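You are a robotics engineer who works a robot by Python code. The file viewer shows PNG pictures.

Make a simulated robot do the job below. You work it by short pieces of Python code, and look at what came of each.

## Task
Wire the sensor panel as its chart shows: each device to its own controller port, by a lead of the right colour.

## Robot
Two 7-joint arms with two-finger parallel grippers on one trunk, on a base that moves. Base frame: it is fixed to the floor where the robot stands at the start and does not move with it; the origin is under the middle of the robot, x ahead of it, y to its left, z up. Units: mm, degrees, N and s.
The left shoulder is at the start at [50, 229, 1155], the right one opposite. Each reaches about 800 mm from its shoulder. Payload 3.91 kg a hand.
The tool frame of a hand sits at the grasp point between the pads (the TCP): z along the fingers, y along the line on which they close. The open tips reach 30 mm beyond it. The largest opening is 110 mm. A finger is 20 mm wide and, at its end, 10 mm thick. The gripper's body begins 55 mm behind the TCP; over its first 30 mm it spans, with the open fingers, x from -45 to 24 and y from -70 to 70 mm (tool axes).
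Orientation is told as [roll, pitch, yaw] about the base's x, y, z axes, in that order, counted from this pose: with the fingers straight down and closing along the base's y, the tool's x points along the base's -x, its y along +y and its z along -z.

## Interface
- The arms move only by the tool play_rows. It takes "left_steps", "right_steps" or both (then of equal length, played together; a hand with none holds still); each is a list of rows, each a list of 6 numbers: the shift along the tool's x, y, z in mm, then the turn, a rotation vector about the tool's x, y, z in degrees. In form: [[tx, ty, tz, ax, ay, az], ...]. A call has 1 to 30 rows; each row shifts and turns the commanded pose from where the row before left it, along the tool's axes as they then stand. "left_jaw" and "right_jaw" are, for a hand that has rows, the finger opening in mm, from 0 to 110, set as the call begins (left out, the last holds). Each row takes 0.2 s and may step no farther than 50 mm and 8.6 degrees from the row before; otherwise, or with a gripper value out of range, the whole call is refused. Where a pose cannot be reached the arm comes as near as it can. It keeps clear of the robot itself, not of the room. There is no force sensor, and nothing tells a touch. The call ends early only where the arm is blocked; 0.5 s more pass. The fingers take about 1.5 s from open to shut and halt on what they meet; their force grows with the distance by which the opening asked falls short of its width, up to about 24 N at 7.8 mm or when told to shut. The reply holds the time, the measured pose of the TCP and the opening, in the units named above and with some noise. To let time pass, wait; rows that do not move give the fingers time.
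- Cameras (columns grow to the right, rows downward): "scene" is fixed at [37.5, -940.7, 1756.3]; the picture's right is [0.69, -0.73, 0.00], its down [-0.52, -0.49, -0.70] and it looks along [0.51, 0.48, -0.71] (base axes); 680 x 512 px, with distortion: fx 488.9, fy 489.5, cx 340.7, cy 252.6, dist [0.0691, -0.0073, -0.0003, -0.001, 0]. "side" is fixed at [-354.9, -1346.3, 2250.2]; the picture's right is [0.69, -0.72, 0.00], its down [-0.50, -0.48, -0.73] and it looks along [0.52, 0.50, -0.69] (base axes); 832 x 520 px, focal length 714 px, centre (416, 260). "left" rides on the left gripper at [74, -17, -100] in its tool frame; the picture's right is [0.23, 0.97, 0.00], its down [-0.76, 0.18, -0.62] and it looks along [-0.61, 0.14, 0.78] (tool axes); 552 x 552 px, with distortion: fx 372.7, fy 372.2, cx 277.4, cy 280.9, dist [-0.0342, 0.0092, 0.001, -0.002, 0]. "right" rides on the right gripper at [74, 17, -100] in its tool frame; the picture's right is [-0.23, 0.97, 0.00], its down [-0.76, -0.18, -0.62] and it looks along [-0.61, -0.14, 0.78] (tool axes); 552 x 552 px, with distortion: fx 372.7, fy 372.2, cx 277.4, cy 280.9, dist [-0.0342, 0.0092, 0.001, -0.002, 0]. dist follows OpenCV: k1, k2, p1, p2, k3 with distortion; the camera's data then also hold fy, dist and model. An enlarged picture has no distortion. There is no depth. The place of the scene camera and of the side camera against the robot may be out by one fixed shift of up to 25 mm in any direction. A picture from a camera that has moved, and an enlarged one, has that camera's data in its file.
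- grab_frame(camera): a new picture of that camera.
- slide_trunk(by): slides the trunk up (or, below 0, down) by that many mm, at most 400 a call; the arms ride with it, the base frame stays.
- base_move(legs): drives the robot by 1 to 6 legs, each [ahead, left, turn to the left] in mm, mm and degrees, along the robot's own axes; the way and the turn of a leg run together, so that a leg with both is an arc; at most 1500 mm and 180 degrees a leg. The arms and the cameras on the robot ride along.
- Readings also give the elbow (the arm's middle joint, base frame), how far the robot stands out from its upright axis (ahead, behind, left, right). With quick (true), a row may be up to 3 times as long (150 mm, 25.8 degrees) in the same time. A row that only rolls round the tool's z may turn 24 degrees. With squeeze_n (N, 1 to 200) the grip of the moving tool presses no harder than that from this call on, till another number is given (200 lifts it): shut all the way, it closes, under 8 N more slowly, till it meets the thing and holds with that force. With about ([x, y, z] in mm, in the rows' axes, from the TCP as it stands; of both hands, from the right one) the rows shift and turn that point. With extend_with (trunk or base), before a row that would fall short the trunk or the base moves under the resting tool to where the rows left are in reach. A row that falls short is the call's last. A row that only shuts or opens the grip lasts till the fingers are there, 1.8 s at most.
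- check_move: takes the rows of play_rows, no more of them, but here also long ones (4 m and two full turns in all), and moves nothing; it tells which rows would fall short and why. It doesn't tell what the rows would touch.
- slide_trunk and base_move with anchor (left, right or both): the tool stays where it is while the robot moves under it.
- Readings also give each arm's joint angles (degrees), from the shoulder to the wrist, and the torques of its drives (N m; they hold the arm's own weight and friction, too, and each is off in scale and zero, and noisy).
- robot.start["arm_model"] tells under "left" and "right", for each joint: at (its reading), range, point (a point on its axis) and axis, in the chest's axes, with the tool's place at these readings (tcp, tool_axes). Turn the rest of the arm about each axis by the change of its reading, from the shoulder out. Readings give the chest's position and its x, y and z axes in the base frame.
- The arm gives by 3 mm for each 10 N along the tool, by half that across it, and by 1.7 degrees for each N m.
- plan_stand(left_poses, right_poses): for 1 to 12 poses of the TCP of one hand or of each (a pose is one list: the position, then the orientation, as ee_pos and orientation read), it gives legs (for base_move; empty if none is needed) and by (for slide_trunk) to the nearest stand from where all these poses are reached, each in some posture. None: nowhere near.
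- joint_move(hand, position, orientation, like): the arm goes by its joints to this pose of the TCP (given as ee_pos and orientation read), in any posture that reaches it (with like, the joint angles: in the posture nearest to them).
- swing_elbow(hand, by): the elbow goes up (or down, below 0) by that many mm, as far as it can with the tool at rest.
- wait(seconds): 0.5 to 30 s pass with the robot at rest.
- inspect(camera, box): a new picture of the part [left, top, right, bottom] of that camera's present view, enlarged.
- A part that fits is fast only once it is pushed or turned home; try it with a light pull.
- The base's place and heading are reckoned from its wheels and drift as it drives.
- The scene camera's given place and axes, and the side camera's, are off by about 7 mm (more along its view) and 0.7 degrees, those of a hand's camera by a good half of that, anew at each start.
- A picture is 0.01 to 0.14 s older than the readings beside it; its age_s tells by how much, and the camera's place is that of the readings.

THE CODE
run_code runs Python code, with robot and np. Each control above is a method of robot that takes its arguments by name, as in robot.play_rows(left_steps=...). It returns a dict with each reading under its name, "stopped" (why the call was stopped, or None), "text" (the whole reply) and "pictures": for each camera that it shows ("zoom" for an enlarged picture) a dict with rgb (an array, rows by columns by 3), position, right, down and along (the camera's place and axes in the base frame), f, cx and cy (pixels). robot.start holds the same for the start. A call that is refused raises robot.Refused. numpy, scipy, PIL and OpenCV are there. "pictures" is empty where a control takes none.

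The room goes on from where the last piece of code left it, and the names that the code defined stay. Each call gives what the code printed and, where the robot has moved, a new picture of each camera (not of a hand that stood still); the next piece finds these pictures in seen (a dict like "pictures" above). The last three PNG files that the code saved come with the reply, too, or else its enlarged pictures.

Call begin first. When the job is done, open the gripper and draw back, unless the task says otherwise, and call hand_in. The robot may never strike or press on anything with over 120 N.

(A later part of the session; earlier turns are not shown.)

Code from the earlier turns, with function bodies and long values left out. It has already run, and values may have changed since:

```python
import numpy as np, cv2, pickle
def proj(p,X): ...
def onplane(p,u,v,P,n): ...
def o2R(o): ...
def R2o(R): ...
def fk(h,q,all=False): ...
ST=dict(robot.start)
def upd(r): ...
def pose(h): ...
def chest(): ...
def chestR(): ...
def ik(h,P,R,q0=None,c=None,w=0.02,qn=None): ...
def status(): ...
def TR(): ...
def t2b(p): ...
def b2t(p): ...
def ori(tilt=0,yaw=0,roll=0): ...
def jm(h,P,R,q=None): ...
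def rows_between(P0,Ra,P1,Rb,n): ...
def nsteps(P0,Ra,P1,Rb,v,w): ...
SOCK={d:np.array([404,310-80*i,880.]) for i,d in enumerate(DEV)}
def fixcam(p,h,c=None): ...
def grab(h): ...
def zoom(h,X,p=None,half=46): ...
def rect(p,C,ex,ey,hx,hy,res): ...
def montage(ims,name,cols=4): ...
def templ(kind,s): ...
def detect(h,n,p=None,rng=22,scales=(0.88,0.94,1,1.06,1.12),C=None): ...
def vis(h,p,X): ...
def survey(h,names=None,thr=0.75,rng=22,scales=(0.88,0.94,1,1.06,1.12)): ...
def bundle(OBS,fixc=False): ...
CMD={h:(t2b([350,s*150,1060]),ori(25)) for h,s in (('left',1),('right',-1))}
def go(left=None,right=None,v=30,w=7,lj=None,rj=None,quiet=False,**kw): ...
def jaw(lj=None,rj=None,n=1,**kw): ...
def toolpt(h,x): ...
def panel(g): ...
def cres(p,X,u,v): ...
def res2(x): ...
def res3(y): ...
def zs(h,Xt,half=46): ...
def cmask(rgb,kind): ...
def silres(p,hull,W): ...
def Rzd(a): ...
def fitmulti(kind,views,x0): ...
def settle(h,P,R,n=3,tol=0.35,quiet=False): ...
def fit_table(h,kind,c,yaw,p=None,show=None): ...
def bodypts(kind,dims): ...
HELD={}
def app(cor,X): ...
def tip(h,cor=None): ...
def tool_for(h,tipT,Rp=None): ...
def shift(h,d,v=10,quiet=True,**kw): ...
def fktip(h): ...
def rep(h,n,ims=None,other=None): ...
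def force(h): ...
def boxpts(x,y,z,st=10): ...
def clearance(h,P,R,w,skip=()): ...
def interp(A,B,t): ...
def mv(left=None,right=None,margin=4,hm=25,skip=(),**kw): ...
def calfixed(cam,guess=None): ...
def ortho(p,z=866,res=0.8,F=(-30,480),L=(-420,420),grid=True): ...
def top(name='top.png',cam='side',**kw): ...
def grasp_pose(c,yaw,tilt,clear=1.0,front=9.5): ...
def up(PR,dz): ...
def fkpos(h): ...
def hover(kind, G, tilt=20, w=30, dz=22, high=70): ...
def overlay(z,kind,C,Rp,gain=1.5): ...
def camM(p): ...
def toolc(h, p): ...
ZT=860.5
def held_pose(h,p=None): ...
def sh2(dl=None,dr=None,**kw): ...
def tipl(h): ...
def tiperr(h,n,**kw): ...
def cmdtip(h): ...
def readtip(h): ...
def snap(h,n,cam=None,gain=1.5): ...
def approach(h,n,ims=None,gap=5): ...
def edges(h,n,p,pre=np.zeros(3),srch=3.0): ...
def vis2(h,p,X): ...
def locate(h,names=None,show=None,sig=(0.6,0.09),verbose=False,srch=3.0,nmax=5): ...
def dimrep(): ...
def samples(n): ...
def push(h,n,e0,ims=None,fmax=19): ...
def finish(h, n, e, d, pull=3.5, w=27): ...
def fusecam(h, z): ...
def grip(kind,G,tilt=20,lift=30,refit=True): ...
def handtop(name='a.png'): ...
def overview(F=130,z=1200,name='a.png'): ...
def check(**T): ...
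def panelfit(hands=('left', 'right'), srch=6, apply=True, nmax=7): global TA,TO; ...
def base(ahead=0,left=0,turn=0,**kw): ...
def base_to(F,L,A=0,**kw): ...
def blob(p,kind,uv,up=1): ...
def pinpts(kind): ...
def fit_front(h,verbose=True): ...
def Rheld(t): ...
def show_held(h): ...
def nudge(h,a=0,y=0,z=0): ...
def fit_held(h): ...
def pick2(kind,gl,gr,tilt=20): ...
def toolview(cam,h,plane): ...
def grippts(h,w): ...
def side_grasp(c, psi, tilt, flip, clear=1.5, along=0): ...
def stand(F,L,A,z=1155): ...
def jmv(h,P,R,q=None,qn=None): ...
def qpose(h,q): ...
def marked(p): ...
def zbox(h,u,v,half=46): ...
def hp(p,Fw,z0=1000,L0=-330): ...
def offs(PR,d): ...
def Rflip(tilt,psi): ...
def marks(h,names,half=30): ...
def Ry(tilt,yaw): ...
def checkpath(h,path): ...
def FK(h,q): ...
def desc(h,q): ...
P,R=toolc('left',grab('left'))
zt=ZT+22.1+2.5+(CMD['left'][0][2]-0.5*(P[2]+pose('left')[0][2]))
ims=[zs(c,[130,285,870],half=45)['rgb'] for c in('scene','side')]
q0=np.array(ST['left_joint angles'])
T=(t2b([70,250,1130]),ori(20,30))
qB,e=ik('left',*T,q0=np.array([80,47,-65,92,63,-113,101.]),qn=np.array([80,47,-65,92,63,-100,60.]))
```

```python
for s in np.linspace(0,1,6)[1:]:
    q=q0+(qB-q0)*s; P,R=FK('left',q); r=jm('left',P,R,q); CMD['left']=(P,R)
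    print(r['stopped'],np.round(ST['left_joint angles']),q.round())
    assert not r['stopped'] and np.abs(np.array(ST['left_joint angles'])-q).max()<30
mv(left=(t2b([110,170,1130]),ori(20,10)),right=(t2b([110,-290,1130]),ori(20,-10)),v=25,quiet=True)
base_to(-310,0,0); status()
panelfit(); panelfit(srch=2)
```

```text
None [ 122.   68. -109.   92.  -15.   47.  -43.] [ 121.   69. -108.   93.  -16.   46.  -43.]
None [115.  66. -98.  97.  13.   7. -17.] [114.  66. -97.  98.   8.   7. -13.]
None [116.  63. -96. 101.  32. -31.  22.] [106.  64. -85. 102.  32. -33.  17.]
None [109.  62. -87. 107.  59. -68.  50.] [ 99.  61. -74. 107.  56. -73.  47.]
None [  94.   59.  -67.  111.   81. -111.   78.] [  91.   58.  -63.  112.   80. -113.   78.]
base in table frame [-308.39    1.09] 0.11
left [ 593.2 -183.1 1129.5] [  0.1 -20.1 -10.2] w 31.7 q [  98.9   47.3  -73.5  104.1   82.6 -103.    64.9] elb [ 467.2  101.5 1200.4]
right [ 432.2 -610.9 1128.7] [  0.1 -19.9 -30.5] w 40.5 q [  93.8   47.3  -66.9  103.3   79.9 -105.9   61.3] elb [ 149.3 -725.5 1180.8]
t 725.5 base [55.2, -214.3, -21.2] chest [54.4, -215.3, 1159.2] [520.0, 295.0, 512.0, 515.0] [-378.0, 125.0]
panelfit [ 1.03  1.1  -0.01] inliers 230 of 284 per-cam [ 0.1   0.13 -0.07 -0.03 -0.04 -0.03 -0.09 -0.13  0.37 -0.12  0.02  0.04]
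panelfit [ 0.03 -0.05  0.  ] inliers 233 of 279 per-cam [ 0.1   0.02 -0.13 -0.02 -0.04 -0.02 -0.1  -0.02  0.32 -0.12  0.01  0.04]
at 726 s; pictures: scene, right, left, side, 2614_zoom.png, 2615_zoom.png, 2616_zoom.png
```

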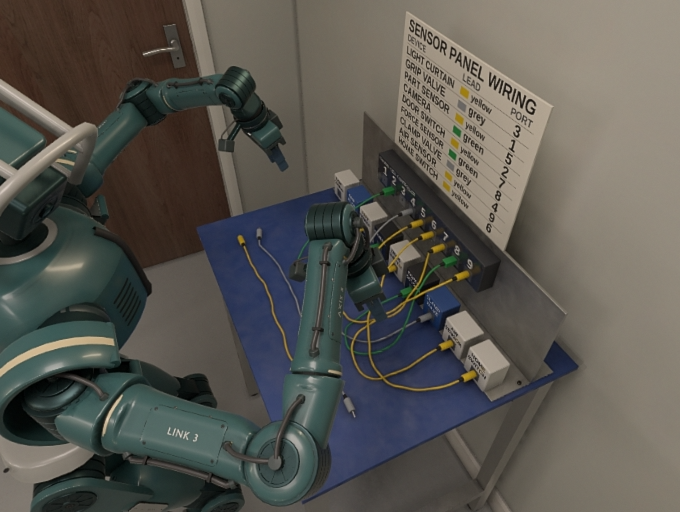

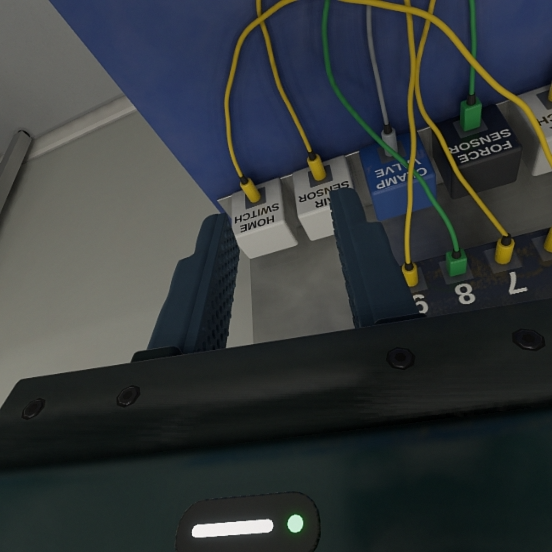

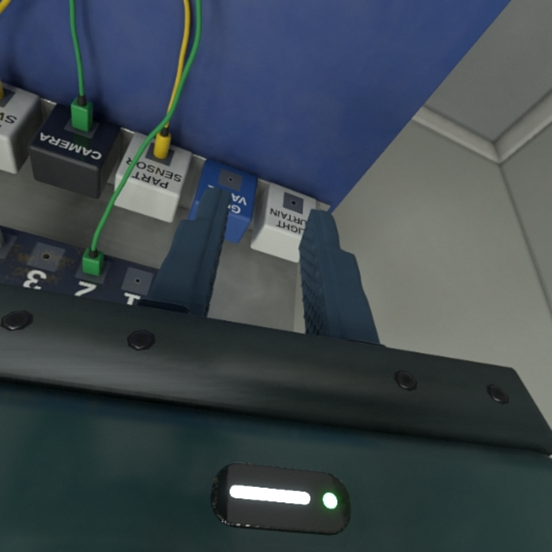

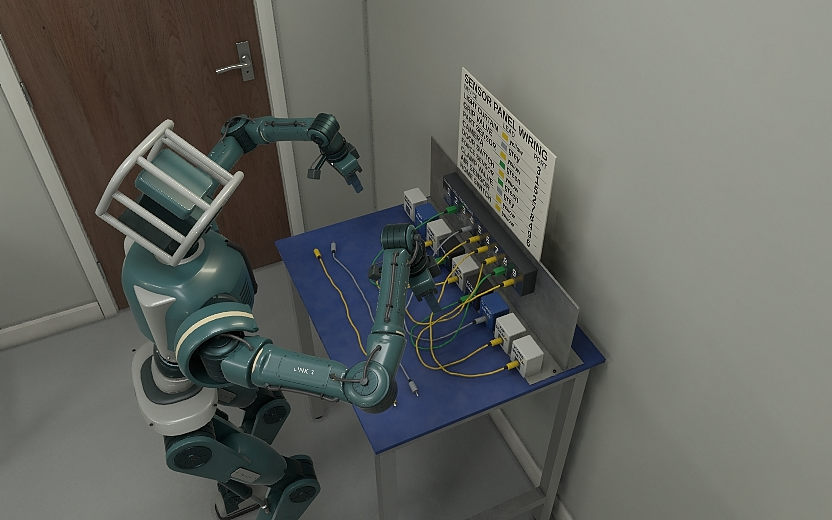

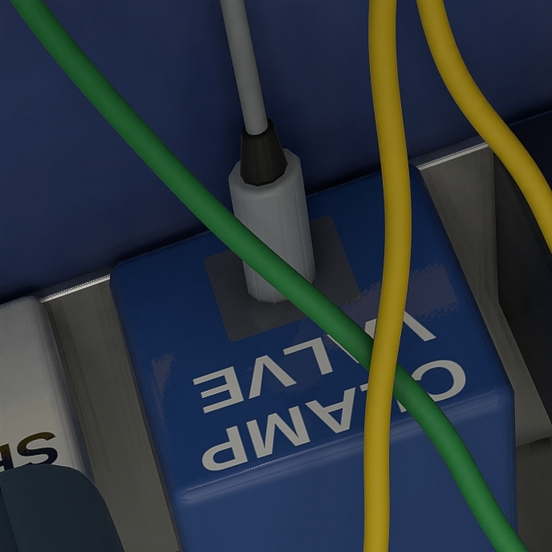

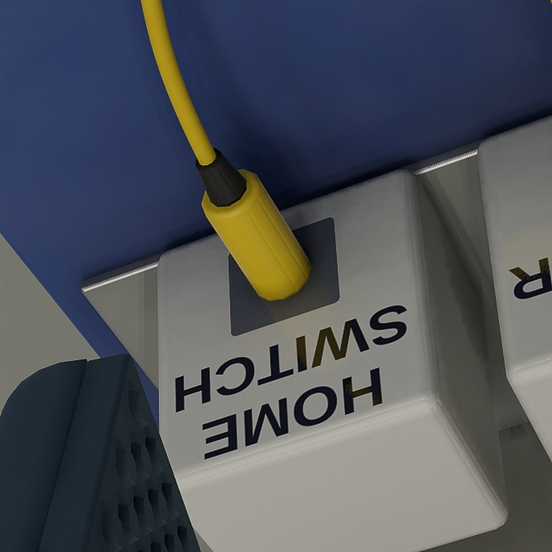

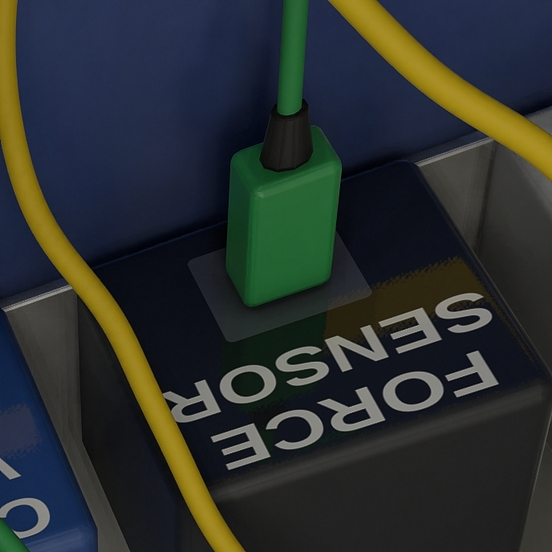

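```python
gl=(130,276,68); gr=(131,-266,-91)
mv(left=(t2b([gl[0]+15,gl[1]-15,1040]),ori(20,60)),right=(t2b([gr[0]+15,gr[1]+5,1040]),ori(20,-65)),lj=30,rj=30,v=25,quiet=True)
G=hover('g',{'left':gl,'right':gr}); status()
```

```text
left at [127.42 267.39 915.  ] err [ 1.23  0.81 -0.11] [-0.07 -0.17 -0.16] w 29.8
right at [ 131.33 -256.71  914.9 ] err [ 0.15 -0.87 -0.21] [-0.4   0.01 -0.39] w 30.4
left plug [128.51 280.45  70.26] rms 0.33
right plug [ 132.21 -264.72  -91.02] rms 0.33
left [ 556.6 -125.2  915. ] [ -0.2 -20.   46.6] w 29.8 q [ 82.7  51.7 -93.3 113.7  66.8 -96.5 130.3] elb [ 460.4  124.1 1130.7]
right [ 369.8 -614.9  914.9] [   0.   -20.4 -112.7] w 30.4 q [  85.5   46.9  -95.9  106.7   74.7 -100.   151.7] elb [ 153.  -725.5 1135.2]
t 730.5 base [55.3, -214.3, -21.2] chest [54.7, -215.5, 1157.8] [495.0, 295.0, 521.0, 505.0] [-375.0, 128.0]
at 731 s; pictures: scene, right, left, side, a.png
```

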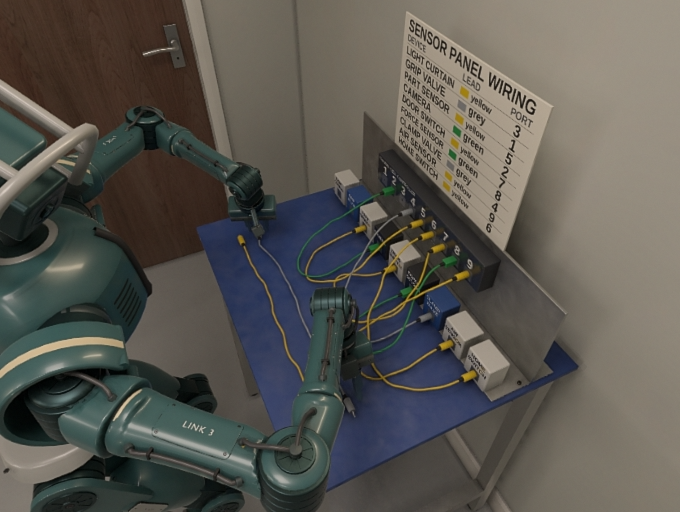

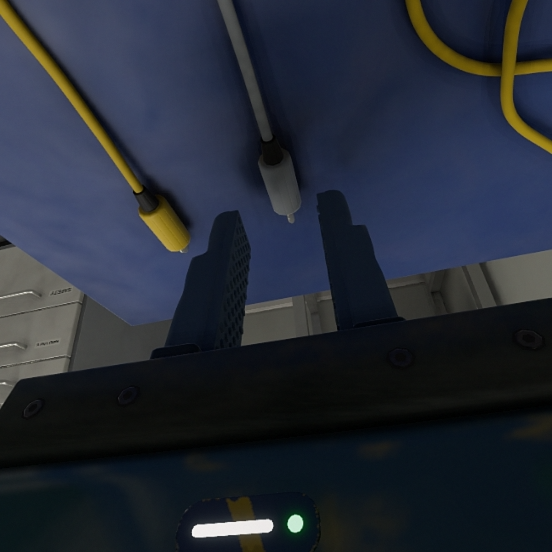

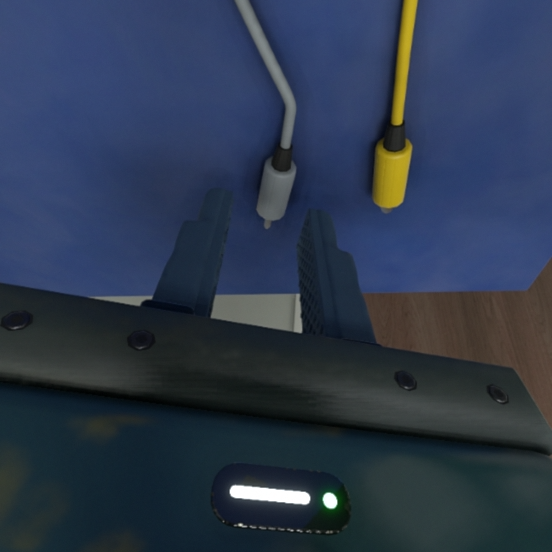

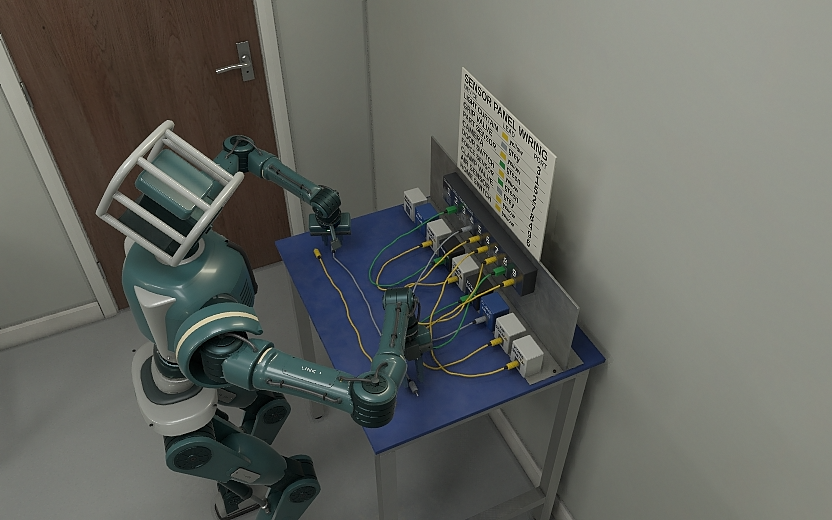

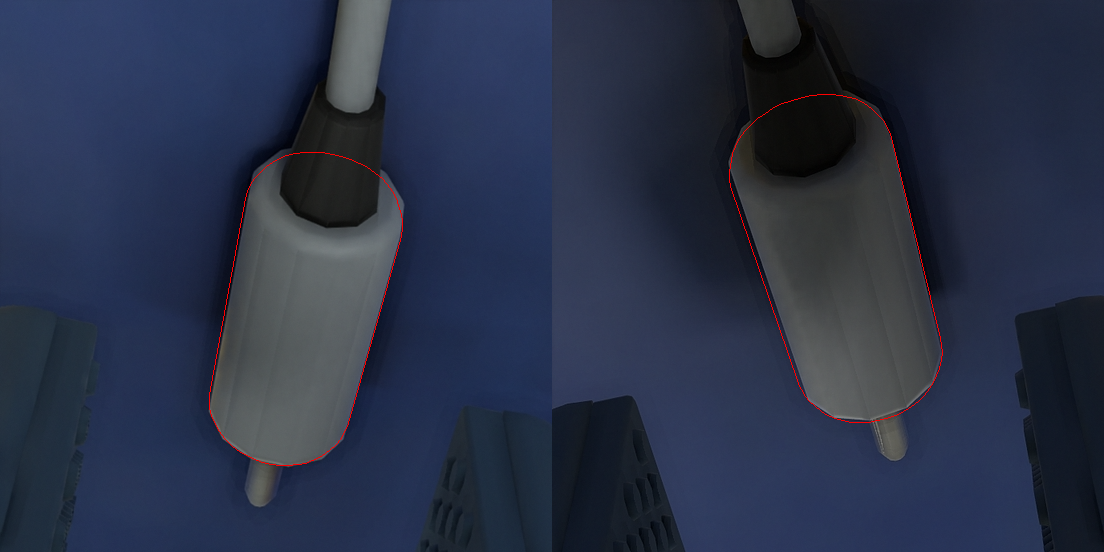

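```python
grip('g',G); print({h:HELD[h]['c'] for h in HELD})
montage([show_held('left'),show_held('right')],'a.png',2)
```

```text
left at [125.07 270.66 892.8 ] err [-0.05  1.85 -0.1 ] [ 0.03 -0.21 -0.32] w 29.8
right at [ 132.53 -253.45  893.2 ] err [-0.39  0.14  0.06] [-0.4   0.01 -0.38] w 30.4
left plug [129.26 279.16  70.13] rms 0.41
left plug in tool [ 0.41 -0.84 27.09] dz -0.19197193594363854
right plug [ 133.14 -268.27  -90.89] rms 0.53
right plug in tool [-2.71 -0.38 29.84] dz -0.8760924516222531
widths 12.5 12.5
left held [-0.13  0.   27.29] along [0.58] rms 0.21
right held [-2.61  0.   29.8 ] along [-0.11] rms 0.24
{'left': array([-0.13,  0.  , 27.29]), 'right': array([-2.61,  0.  , 29.8 ])}
at 735 s; pictures: scene, right, left, side, b.png, a.png
```

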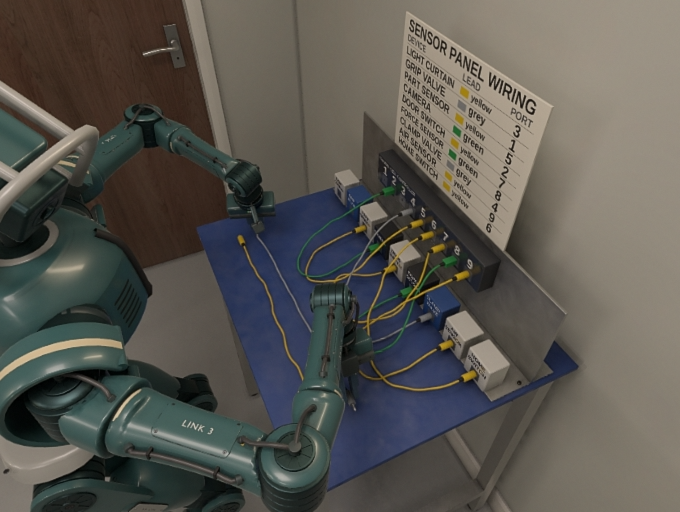

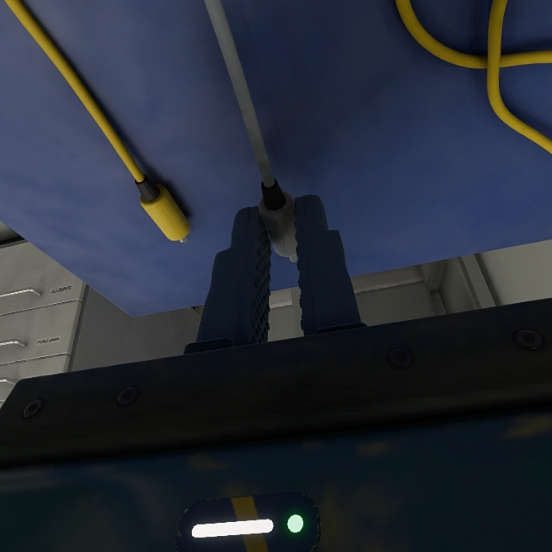

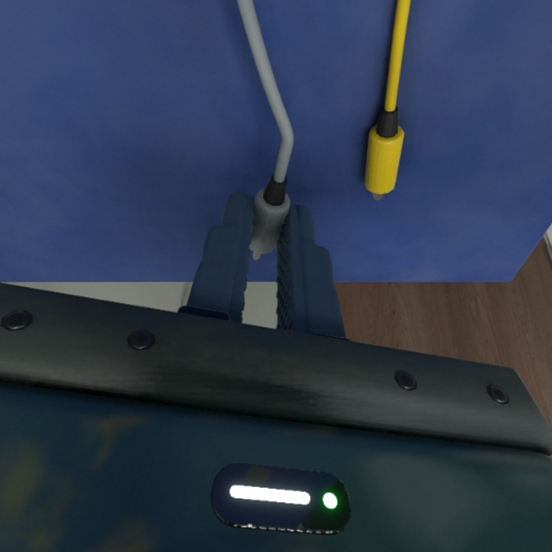

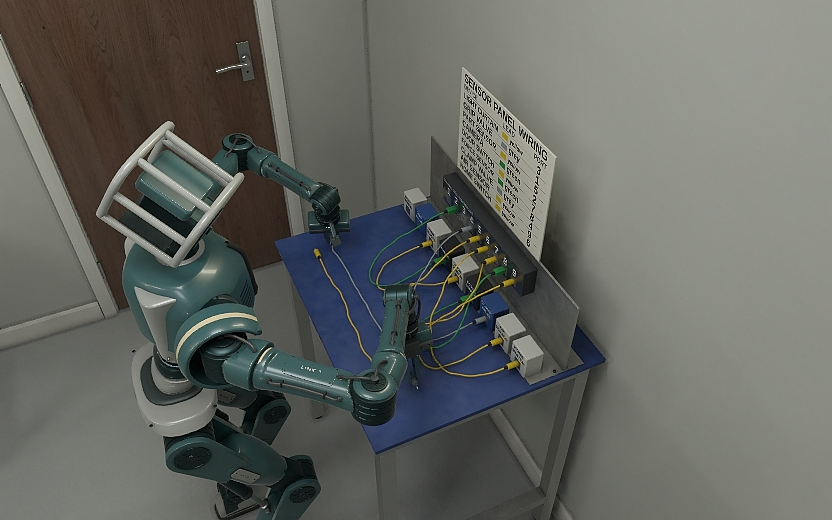

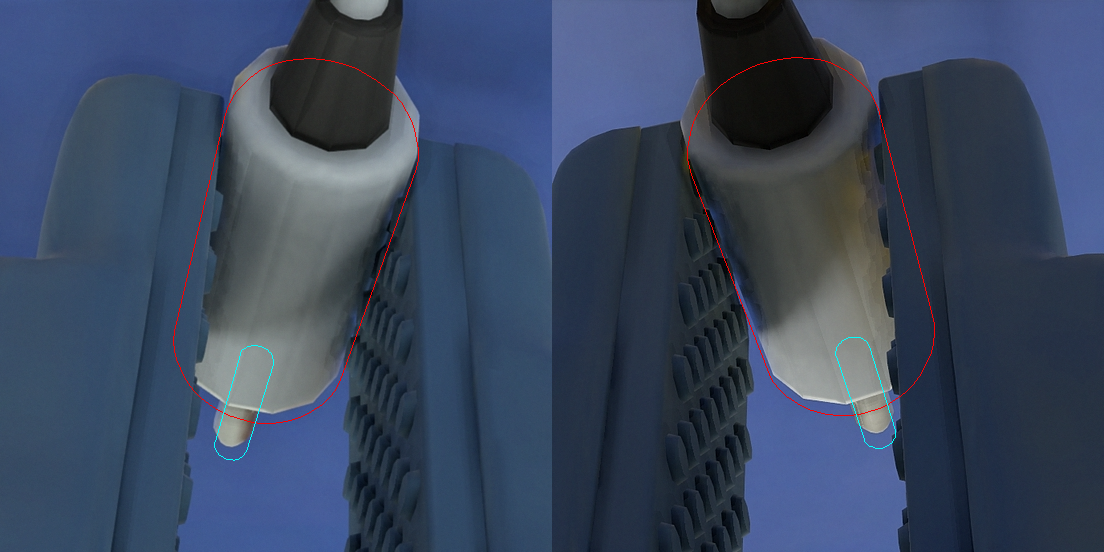

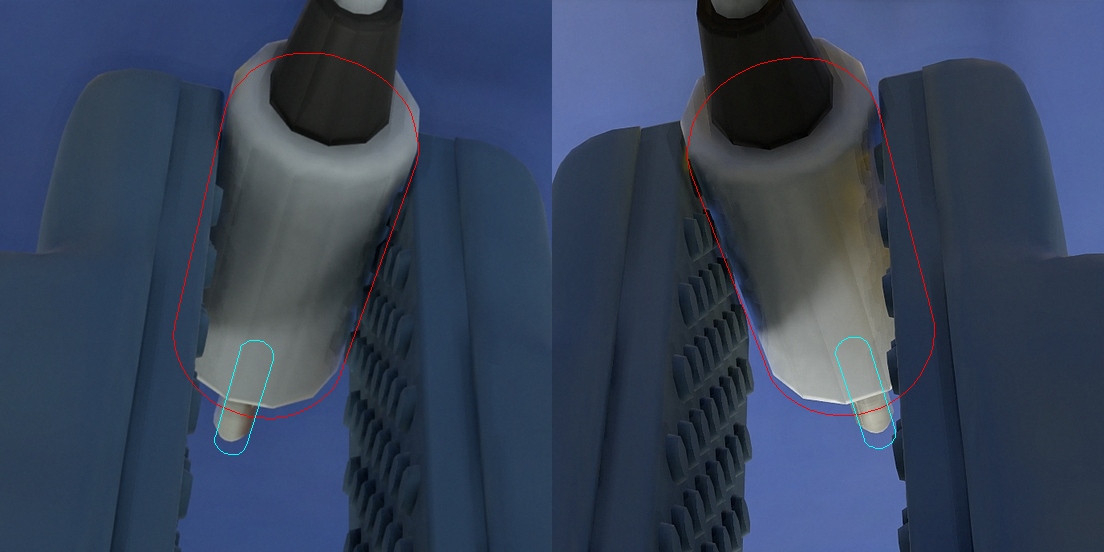

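```python
nudge('left',-1.3); nudge('right',-1.5)
mv(left=(t2b([140,215,1020]),ori(20,60)),right=(t2b([140,-270,1020]),ori(20,-65)),v=15,quiet=True)
mv(left=(t2b([170,130,1100]),ori(20,10)),right=(t2b([200,-280,1100]),ori(20,-25)),v=15); upd(robot.wait(seconds=0.5))
def sidecheck(h,cam='scene',half=25):
    P,R=pose(h); H=HELD[h]; C=P+R@H['c']; Rp=R@H['R']; z=zs(cam,b2t(C),half=half); im=overlay(z,H['kind'],C,Rp)
    for sg in(-1,1):
        for yy in (7,16.3):
            X=np.array([[-10,yy*sg,6],[-10,yy*sg,30],[10,yy*sg,30],[10,yy*sg,6]])@R.T+P; cv2.polylines(im,[proj(z,X).round().astype(np.int32)],False,(255,255,0),1)
    return np.hstack([z['rgb'],im])
montage([sidecheck('right'),sidecheck('left')],'a.png',1)
```

```text
left at [ 169.6   129.82 1101.4 ] err [-0.4  -0.18  1.4 ] [ 0.19  0.03 -0.12] w 13.0
right at [ 199.49 -279.28 1100.5 ] err [-0.51  0.72  0.5 ] [-0.3   0.03  0.  ] w 12.5
at 740 s; pictures: scene, right, left, side, a.png
```

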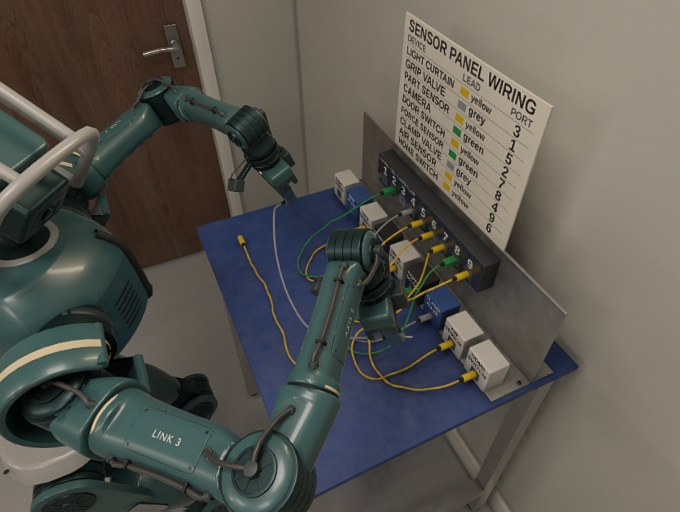

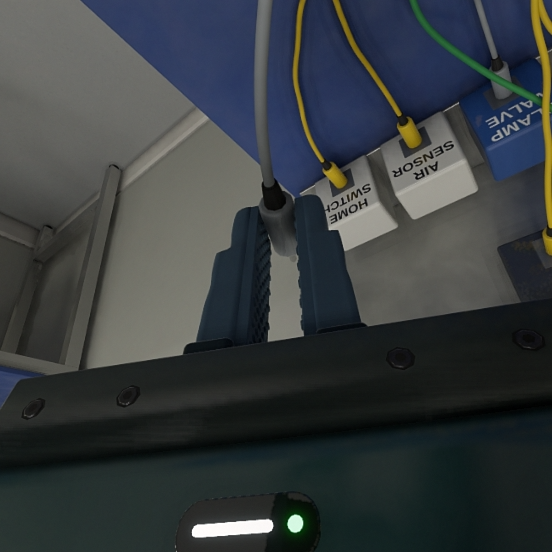

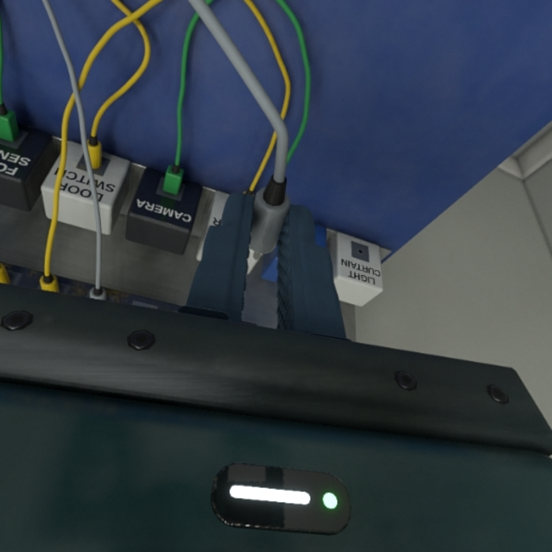

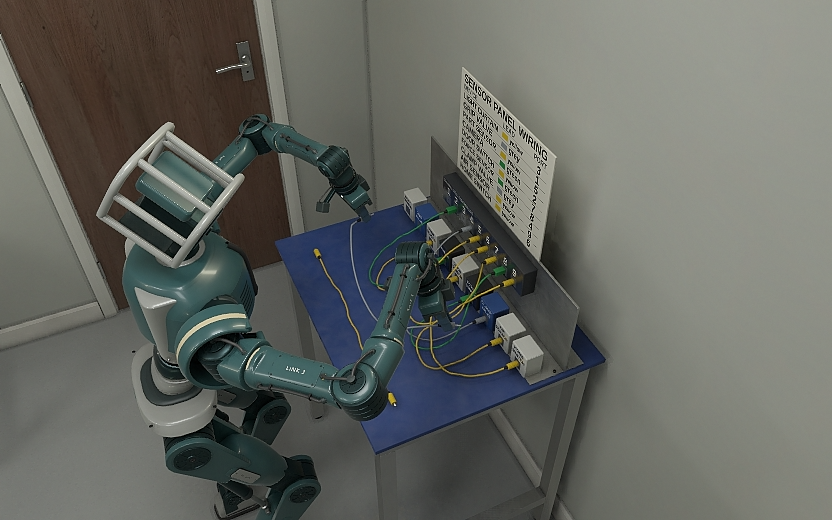

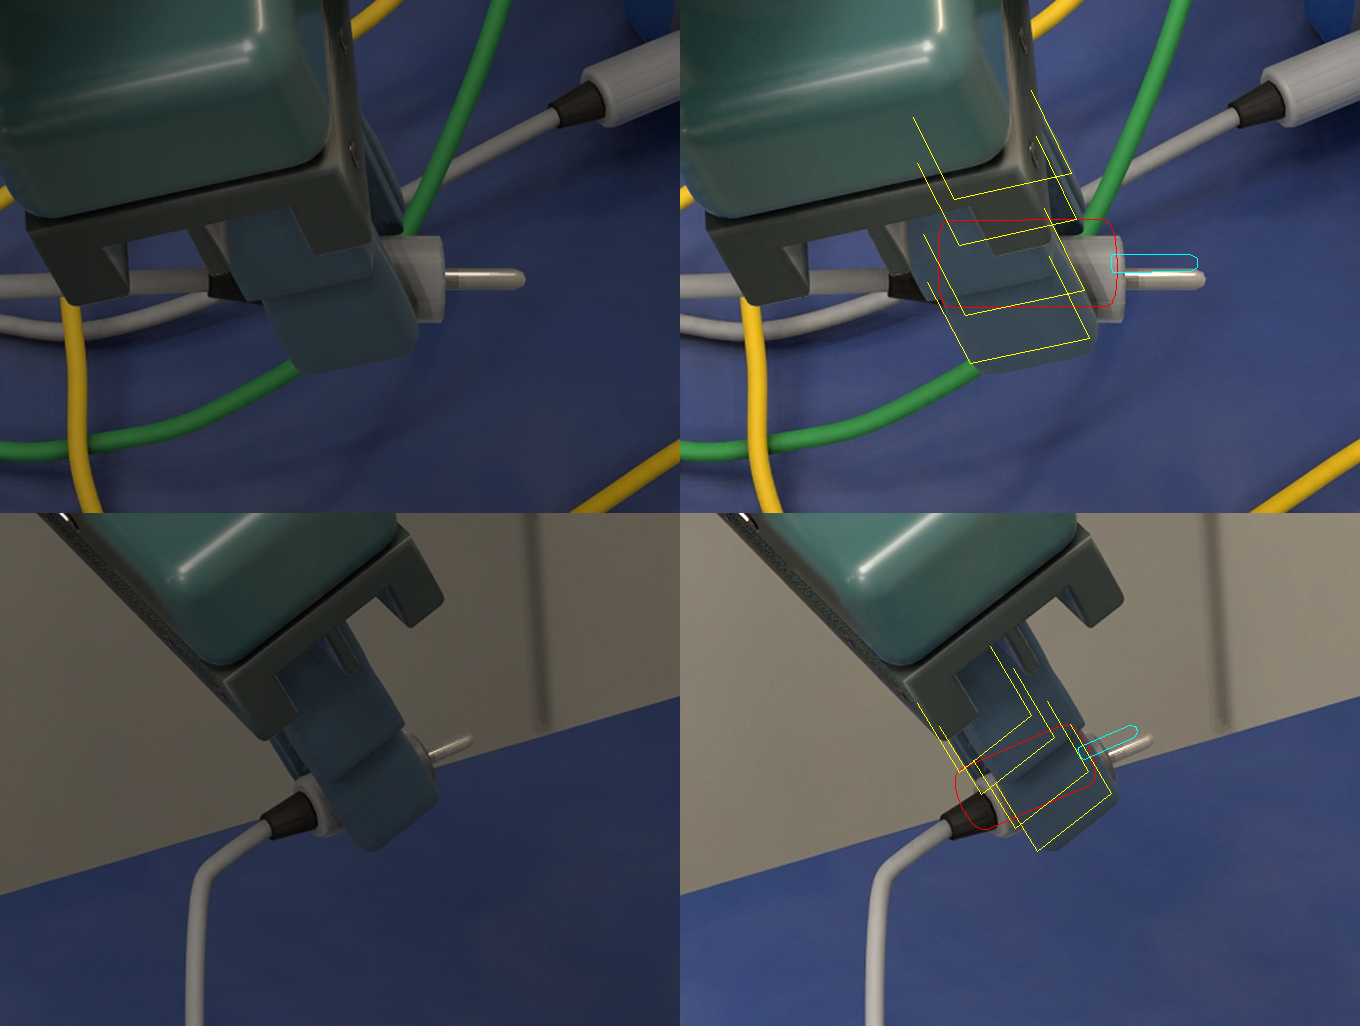

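```python
mv(left=(t2b([110,110,1140]),ori(20,0)),right=(t2b([90,-230,1140]),ori(20,-15)),v=15,quiet=True)
base_to(-207,50,12); status()
panelfit(); panelfit(srch=2)
Tl=tool_for('left',SOCK['grip']+[14,0,0]); Tr=tool_for('right',SOCK['p1']+[14,0,0])
check(left=Tl)
for h,T in(('left',Tl),('right',Tr)):
    q=np.array(ST[h+'_joint angles']); print(ik(h,*T,q0=q,qn=q), clearance(h,*T,24))
```

```text
base in table frame [-212.15   60.89] 12.41
left [ 590.8 -152.5 1140. ] [  0.1 -20.   -9.3] w 13.0 q [ 108.2   35.5  -77.9  114.    93.2 -100.7   78.2] elb [ 519.9  146.3 1240.6]
right [ 519.  -485.8 1140.9] [  0.1 -20.1 -24.2] w 12.5 q [ 110.9   56.8  -79.1  122.5   95.  -104.5   80.2] elb [ 312.4 -702.2 1222.4]
t 744.4 base [165.2, -194.2, -8.9] chest [161.6, -195.1, 1153.5] [440.0, 295.0, 456.0, 540.0] [-373.0, 130.0]
panelfit [ 1.16 -4.28 -0.36] inliers 137 of 222 per-cam [ 0.1  -0.18  0.55 -0.07 -0.05 -0.01 -0.1   0.17 -0.66  0.05  0.02  0.02]
panelfit [-0.05 -0.01 -0.02] inliers 177 of 237 per-cam [ 0.12 -0.17  0.45 -0.08 -0.05 -0.01 -0.12  0.17 -0.62  0.05  0.02  0.02]
every row is in reach
(array([ 78.86,  17.38, -83.67,  72.11,  65.16, -74.8 ,  44.08]), np.float64(0.0023282869606994147)) (2.3, 'finger', 'grip')
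(array([ 95.49,  -0.85, -86.72,  45.05,  74.32, -85.24,  57.95]), np.float64(0.011573709750215358)) (5.3, 'finger', 'ctrl')
at 744 s; pictures: scene, right, left, side, 2688_zoom.png, 2689_zoom.png, 2690_zoom.png
```

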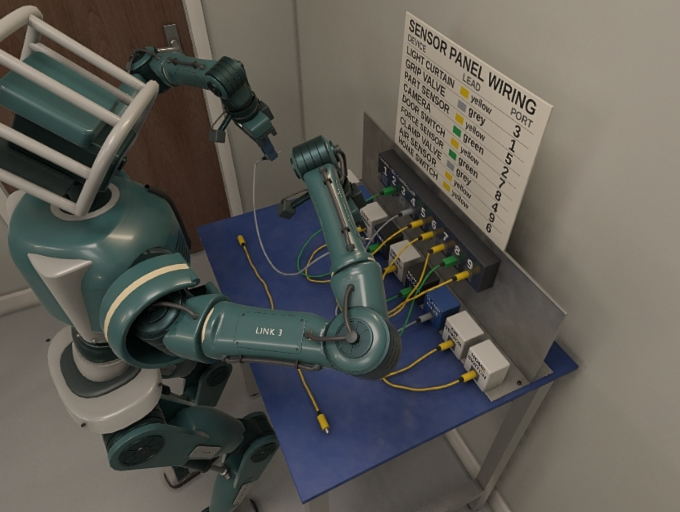

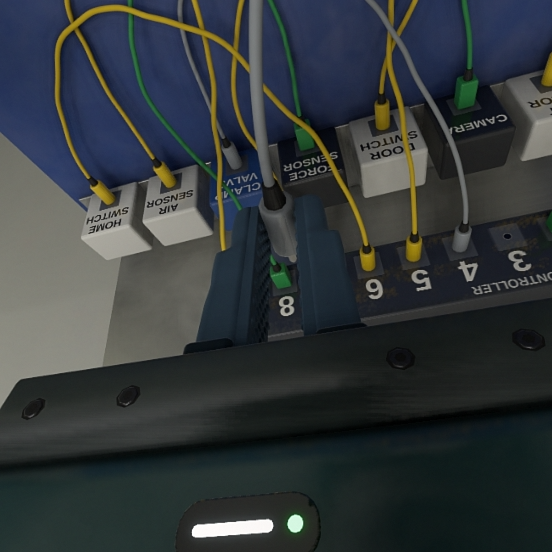

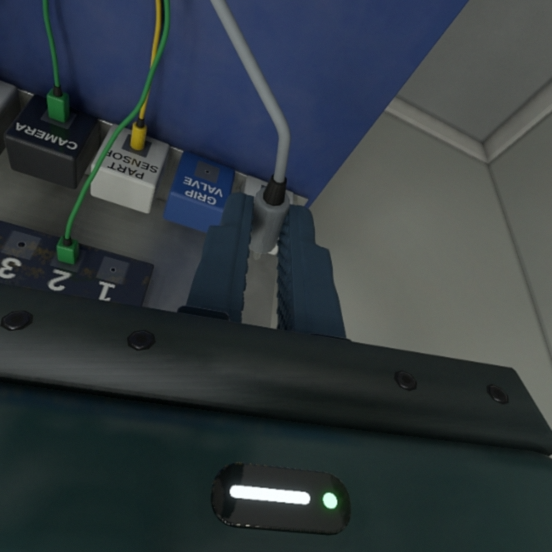

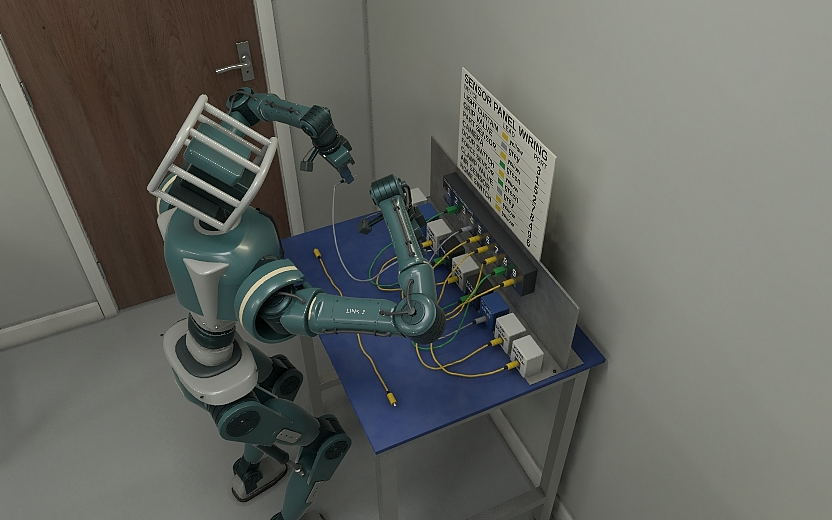

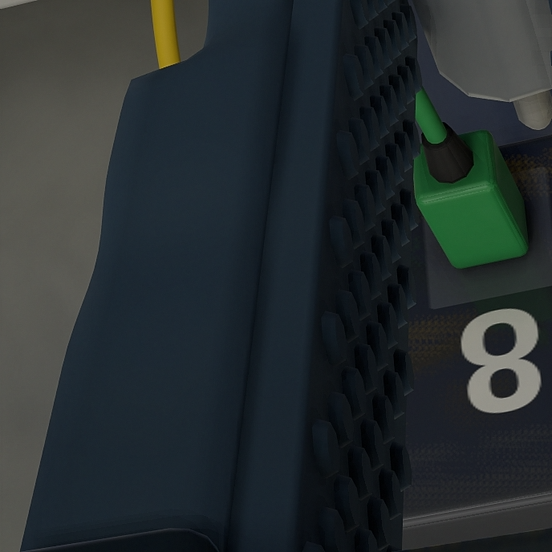

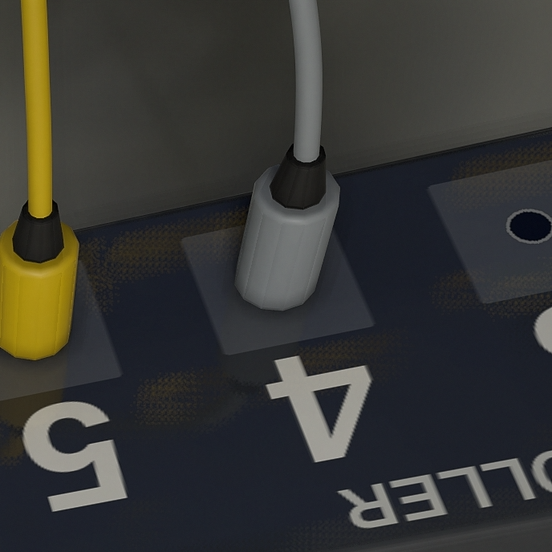

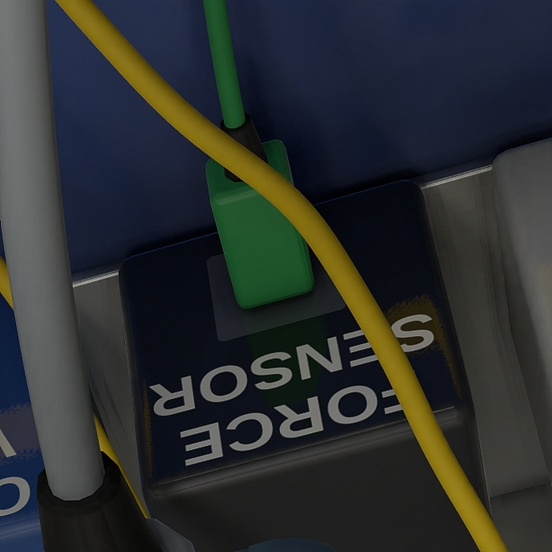

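```python
T=tool_for('left',SOCK['grip']+[-60,30,5])
mv(left=up(T,90),right=(t2b([215,-40,1110]),ori(20,0)),v=18,quiet=True)
mv(left=T,right=(t2b([215,-30,1085]),ori(20,0)),v=15)
mv(left=tool_for('left',SOCK['grip']+[-40,0,0]),v=10,quiet=True)
ims=[]; e=approach('left','grip',ims); ims.append(show_held('left')); montage(ims,'a.png',2)
```

```text
left at [290.1  270.66 916.3 ] err [ 1.09  0.66 -1.23] [-0.09  0.18 -0.01] w 13.0
right at [ 213.8   -29.28 1083.9 ] err [-1.2   0.72 -1.1 ] [-0.19 -0.2  -0.34] w 12.5
left locate {'grip': 18, 'light': 26, 'part': 16} [-0.51 -0.21  0.23] [0.05 0.02 0.04] rms 0.07 of 69
 far [-20.61   0.37   0.91] ang [-0.08  0.1  -0.01]
 near [-4.93  0.47  0.43] {'grip': 13, 'light': 26, 'part': 16} cmd [-6.39 -0.26 -0.63]
at 752 s; pictures: scene, right, left, side, a.png
```

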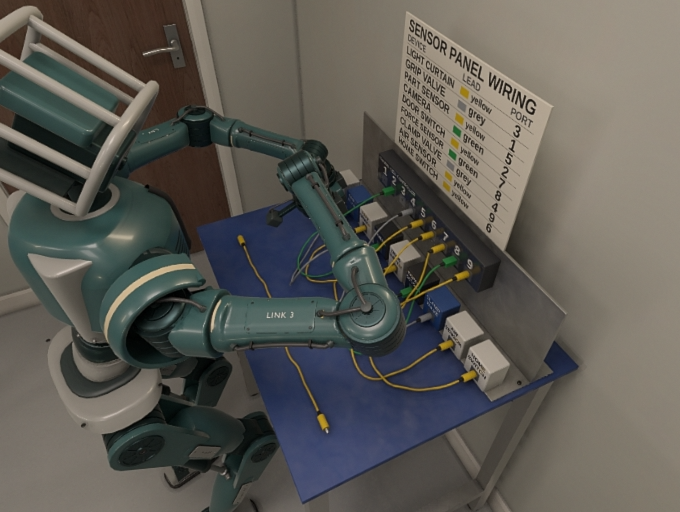

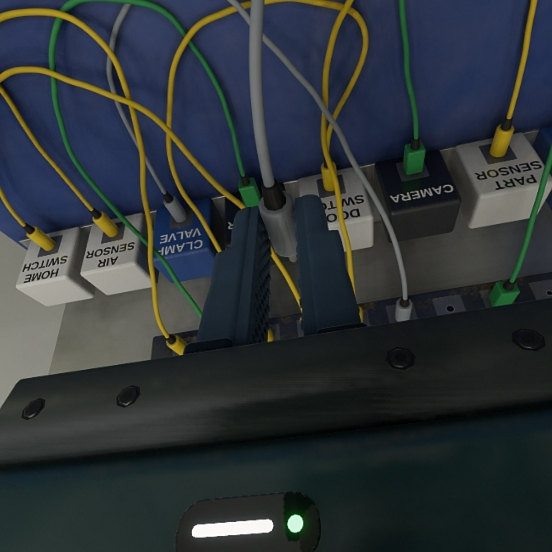

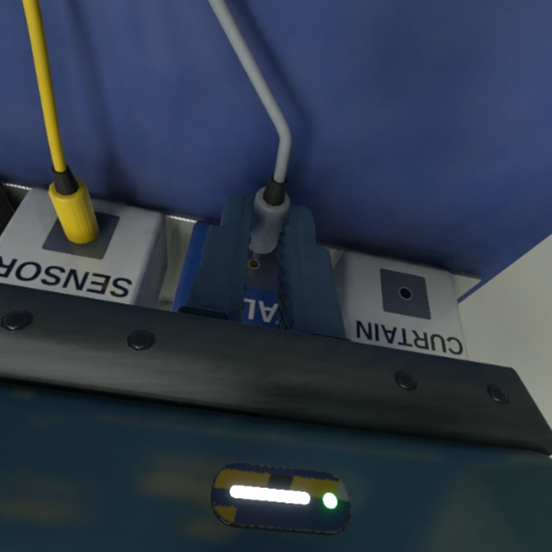

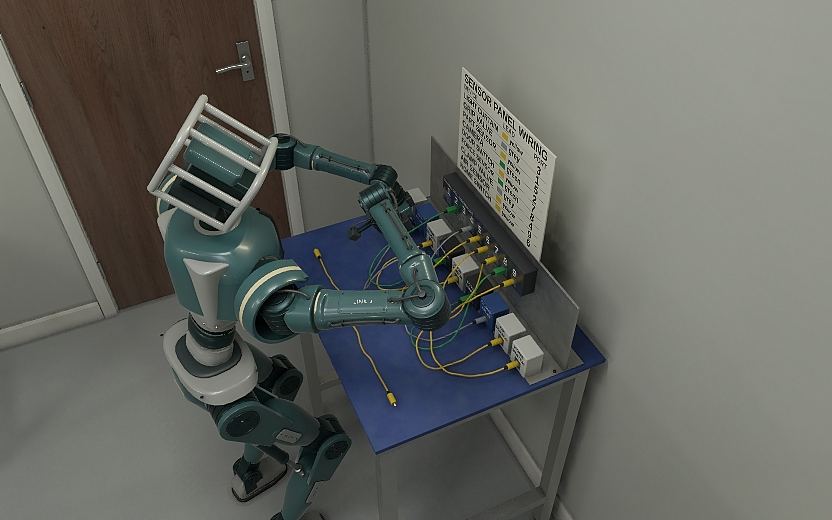

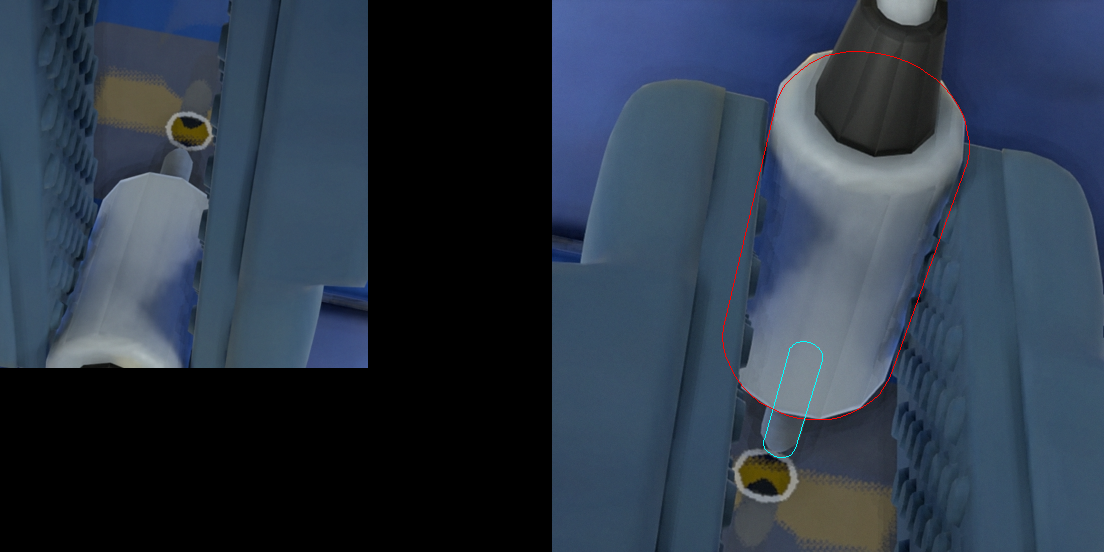

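```python
ims=[]; e,F,d=push('left','grip',e,ims,fmax=16); ims.append(show_held('left')); montage(ims,'a.png',2)
```

```text
push -1.9 vis [-1.92 -0.24  0.28] 53 read [-2.6  -0.45  0.46] F [ 0.82 -0.47 -1.09]
 push 1.1 vis [-0.23  0.11  0.2 ] 54 read [-0.54 -0.55 -0.8 ] F [ 1.5  -0.55 -0.48]
 push 4.1 vis [2.86 0.07 1.31] 51 read [ 2.72 -0.28  1.06] F [ 3.41 -0.75 -1.36]
 push 7.1 vis [6.18 0.15 1.39] 48 read [5.79 0.68 1.4 ] F [ 4.43 -1.01 -2.27]
 push 10.1 vis [7.52 0.13 1.32] 50 read [ 7.74 -0.4   2.07] F [ 7.69 -0.55 -2.55]
 push 13.1 vis [8.45 0.08 1.32] 46 read [ 8.48 -0.65  0.78] F [11.17 -1.23 -3.18]
 push 16.1 vis [12.37  0.14  1.37] 45 read [12.09 -0.47  0.25] F [10.05 -1.62 -2.95]
 push 18.1 vis [12.79  0.14  1.34] 44 read [12.54 -0.45  0.25] F [11.99 -1.76 -2.88]
 push 20.1 vis [12.85  0.09  1.24] 47 read [12.48 -0.38  0.1 ] F [17.71 -2.15 -3.63]
at 758 s; pictures: scene, left, side, a.png
```

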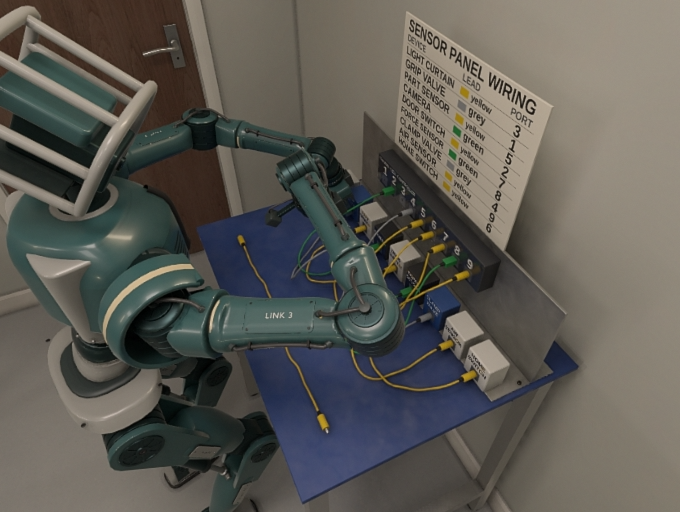

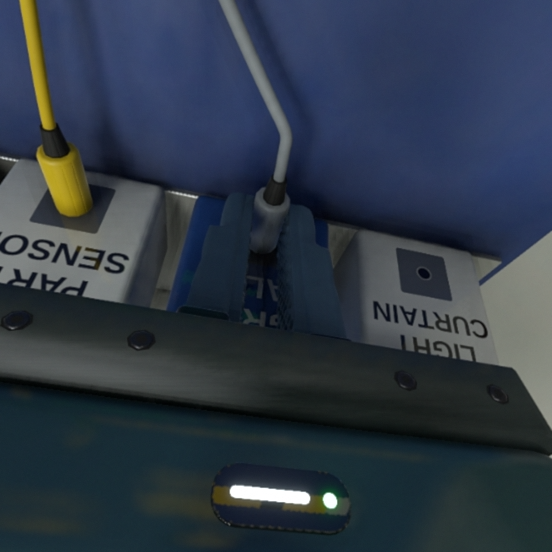

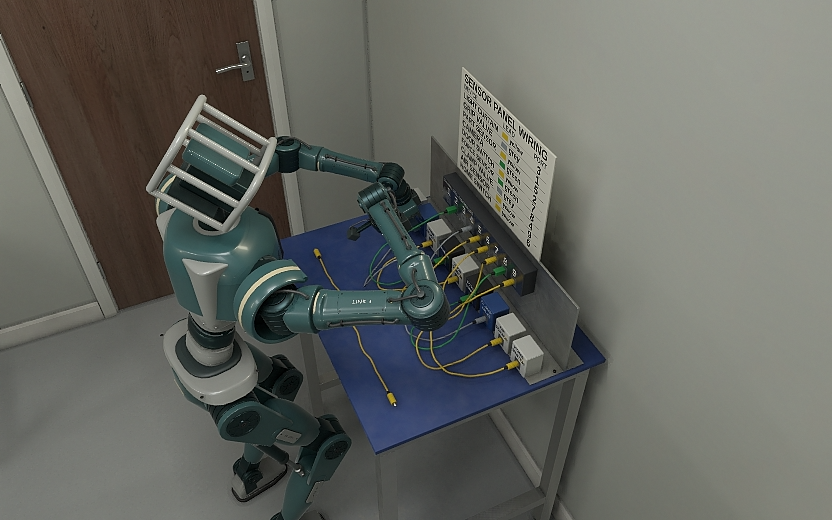

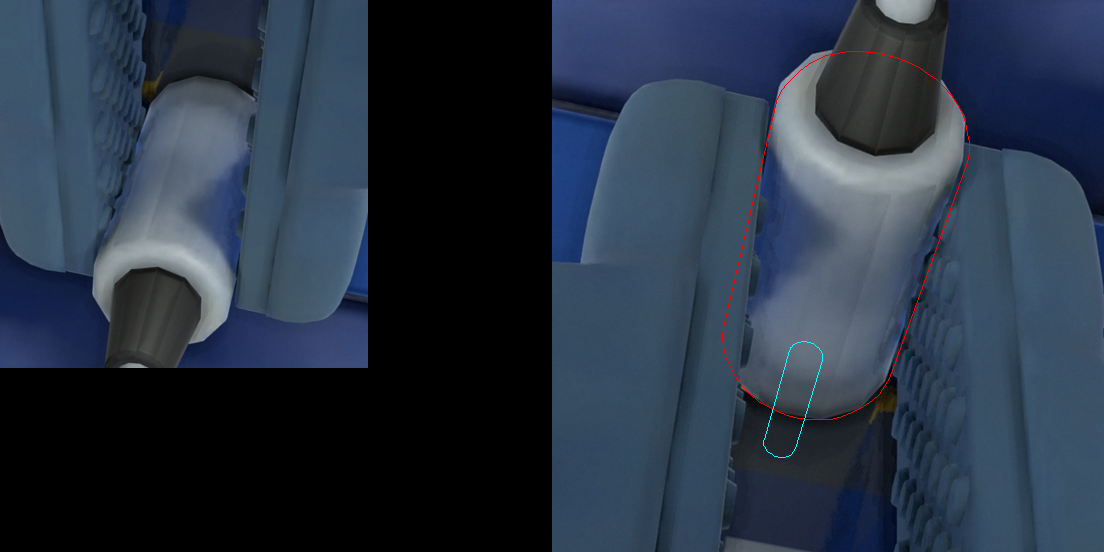

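```python
nudge('left',1.1,0,-1.3); e,u,_=tiperr('left','grip'); print(e); d+=1.1
ok=finish('left','grip',e,d,pull=2.0,w=24); print(ok)
if ok:
    mv(left=(t2b([290,300,1000]),ori(20,0)),v=15,quiet=True)
    montage([zs('left',SOCK['grip']-[14,0,0],half=45)['rgb'][::-1,::-1].copy(),zs('right',SOCK['grip']-[14,0,0],half=45)['rgb'][::-1,::-1].copy()],'a.png',2)
```

```text
[13.93  0.09 -0.08]
 pull: depth [13.81  0.15  0.13] F [-4.49 -0.05 -1.67]
 press: depth [13.87  0.1   0.01] F [11.29 -1.68 -3.27]
widths 23.7 12.5
True
at 766 s; pictures: scene, left, side, a.png
```

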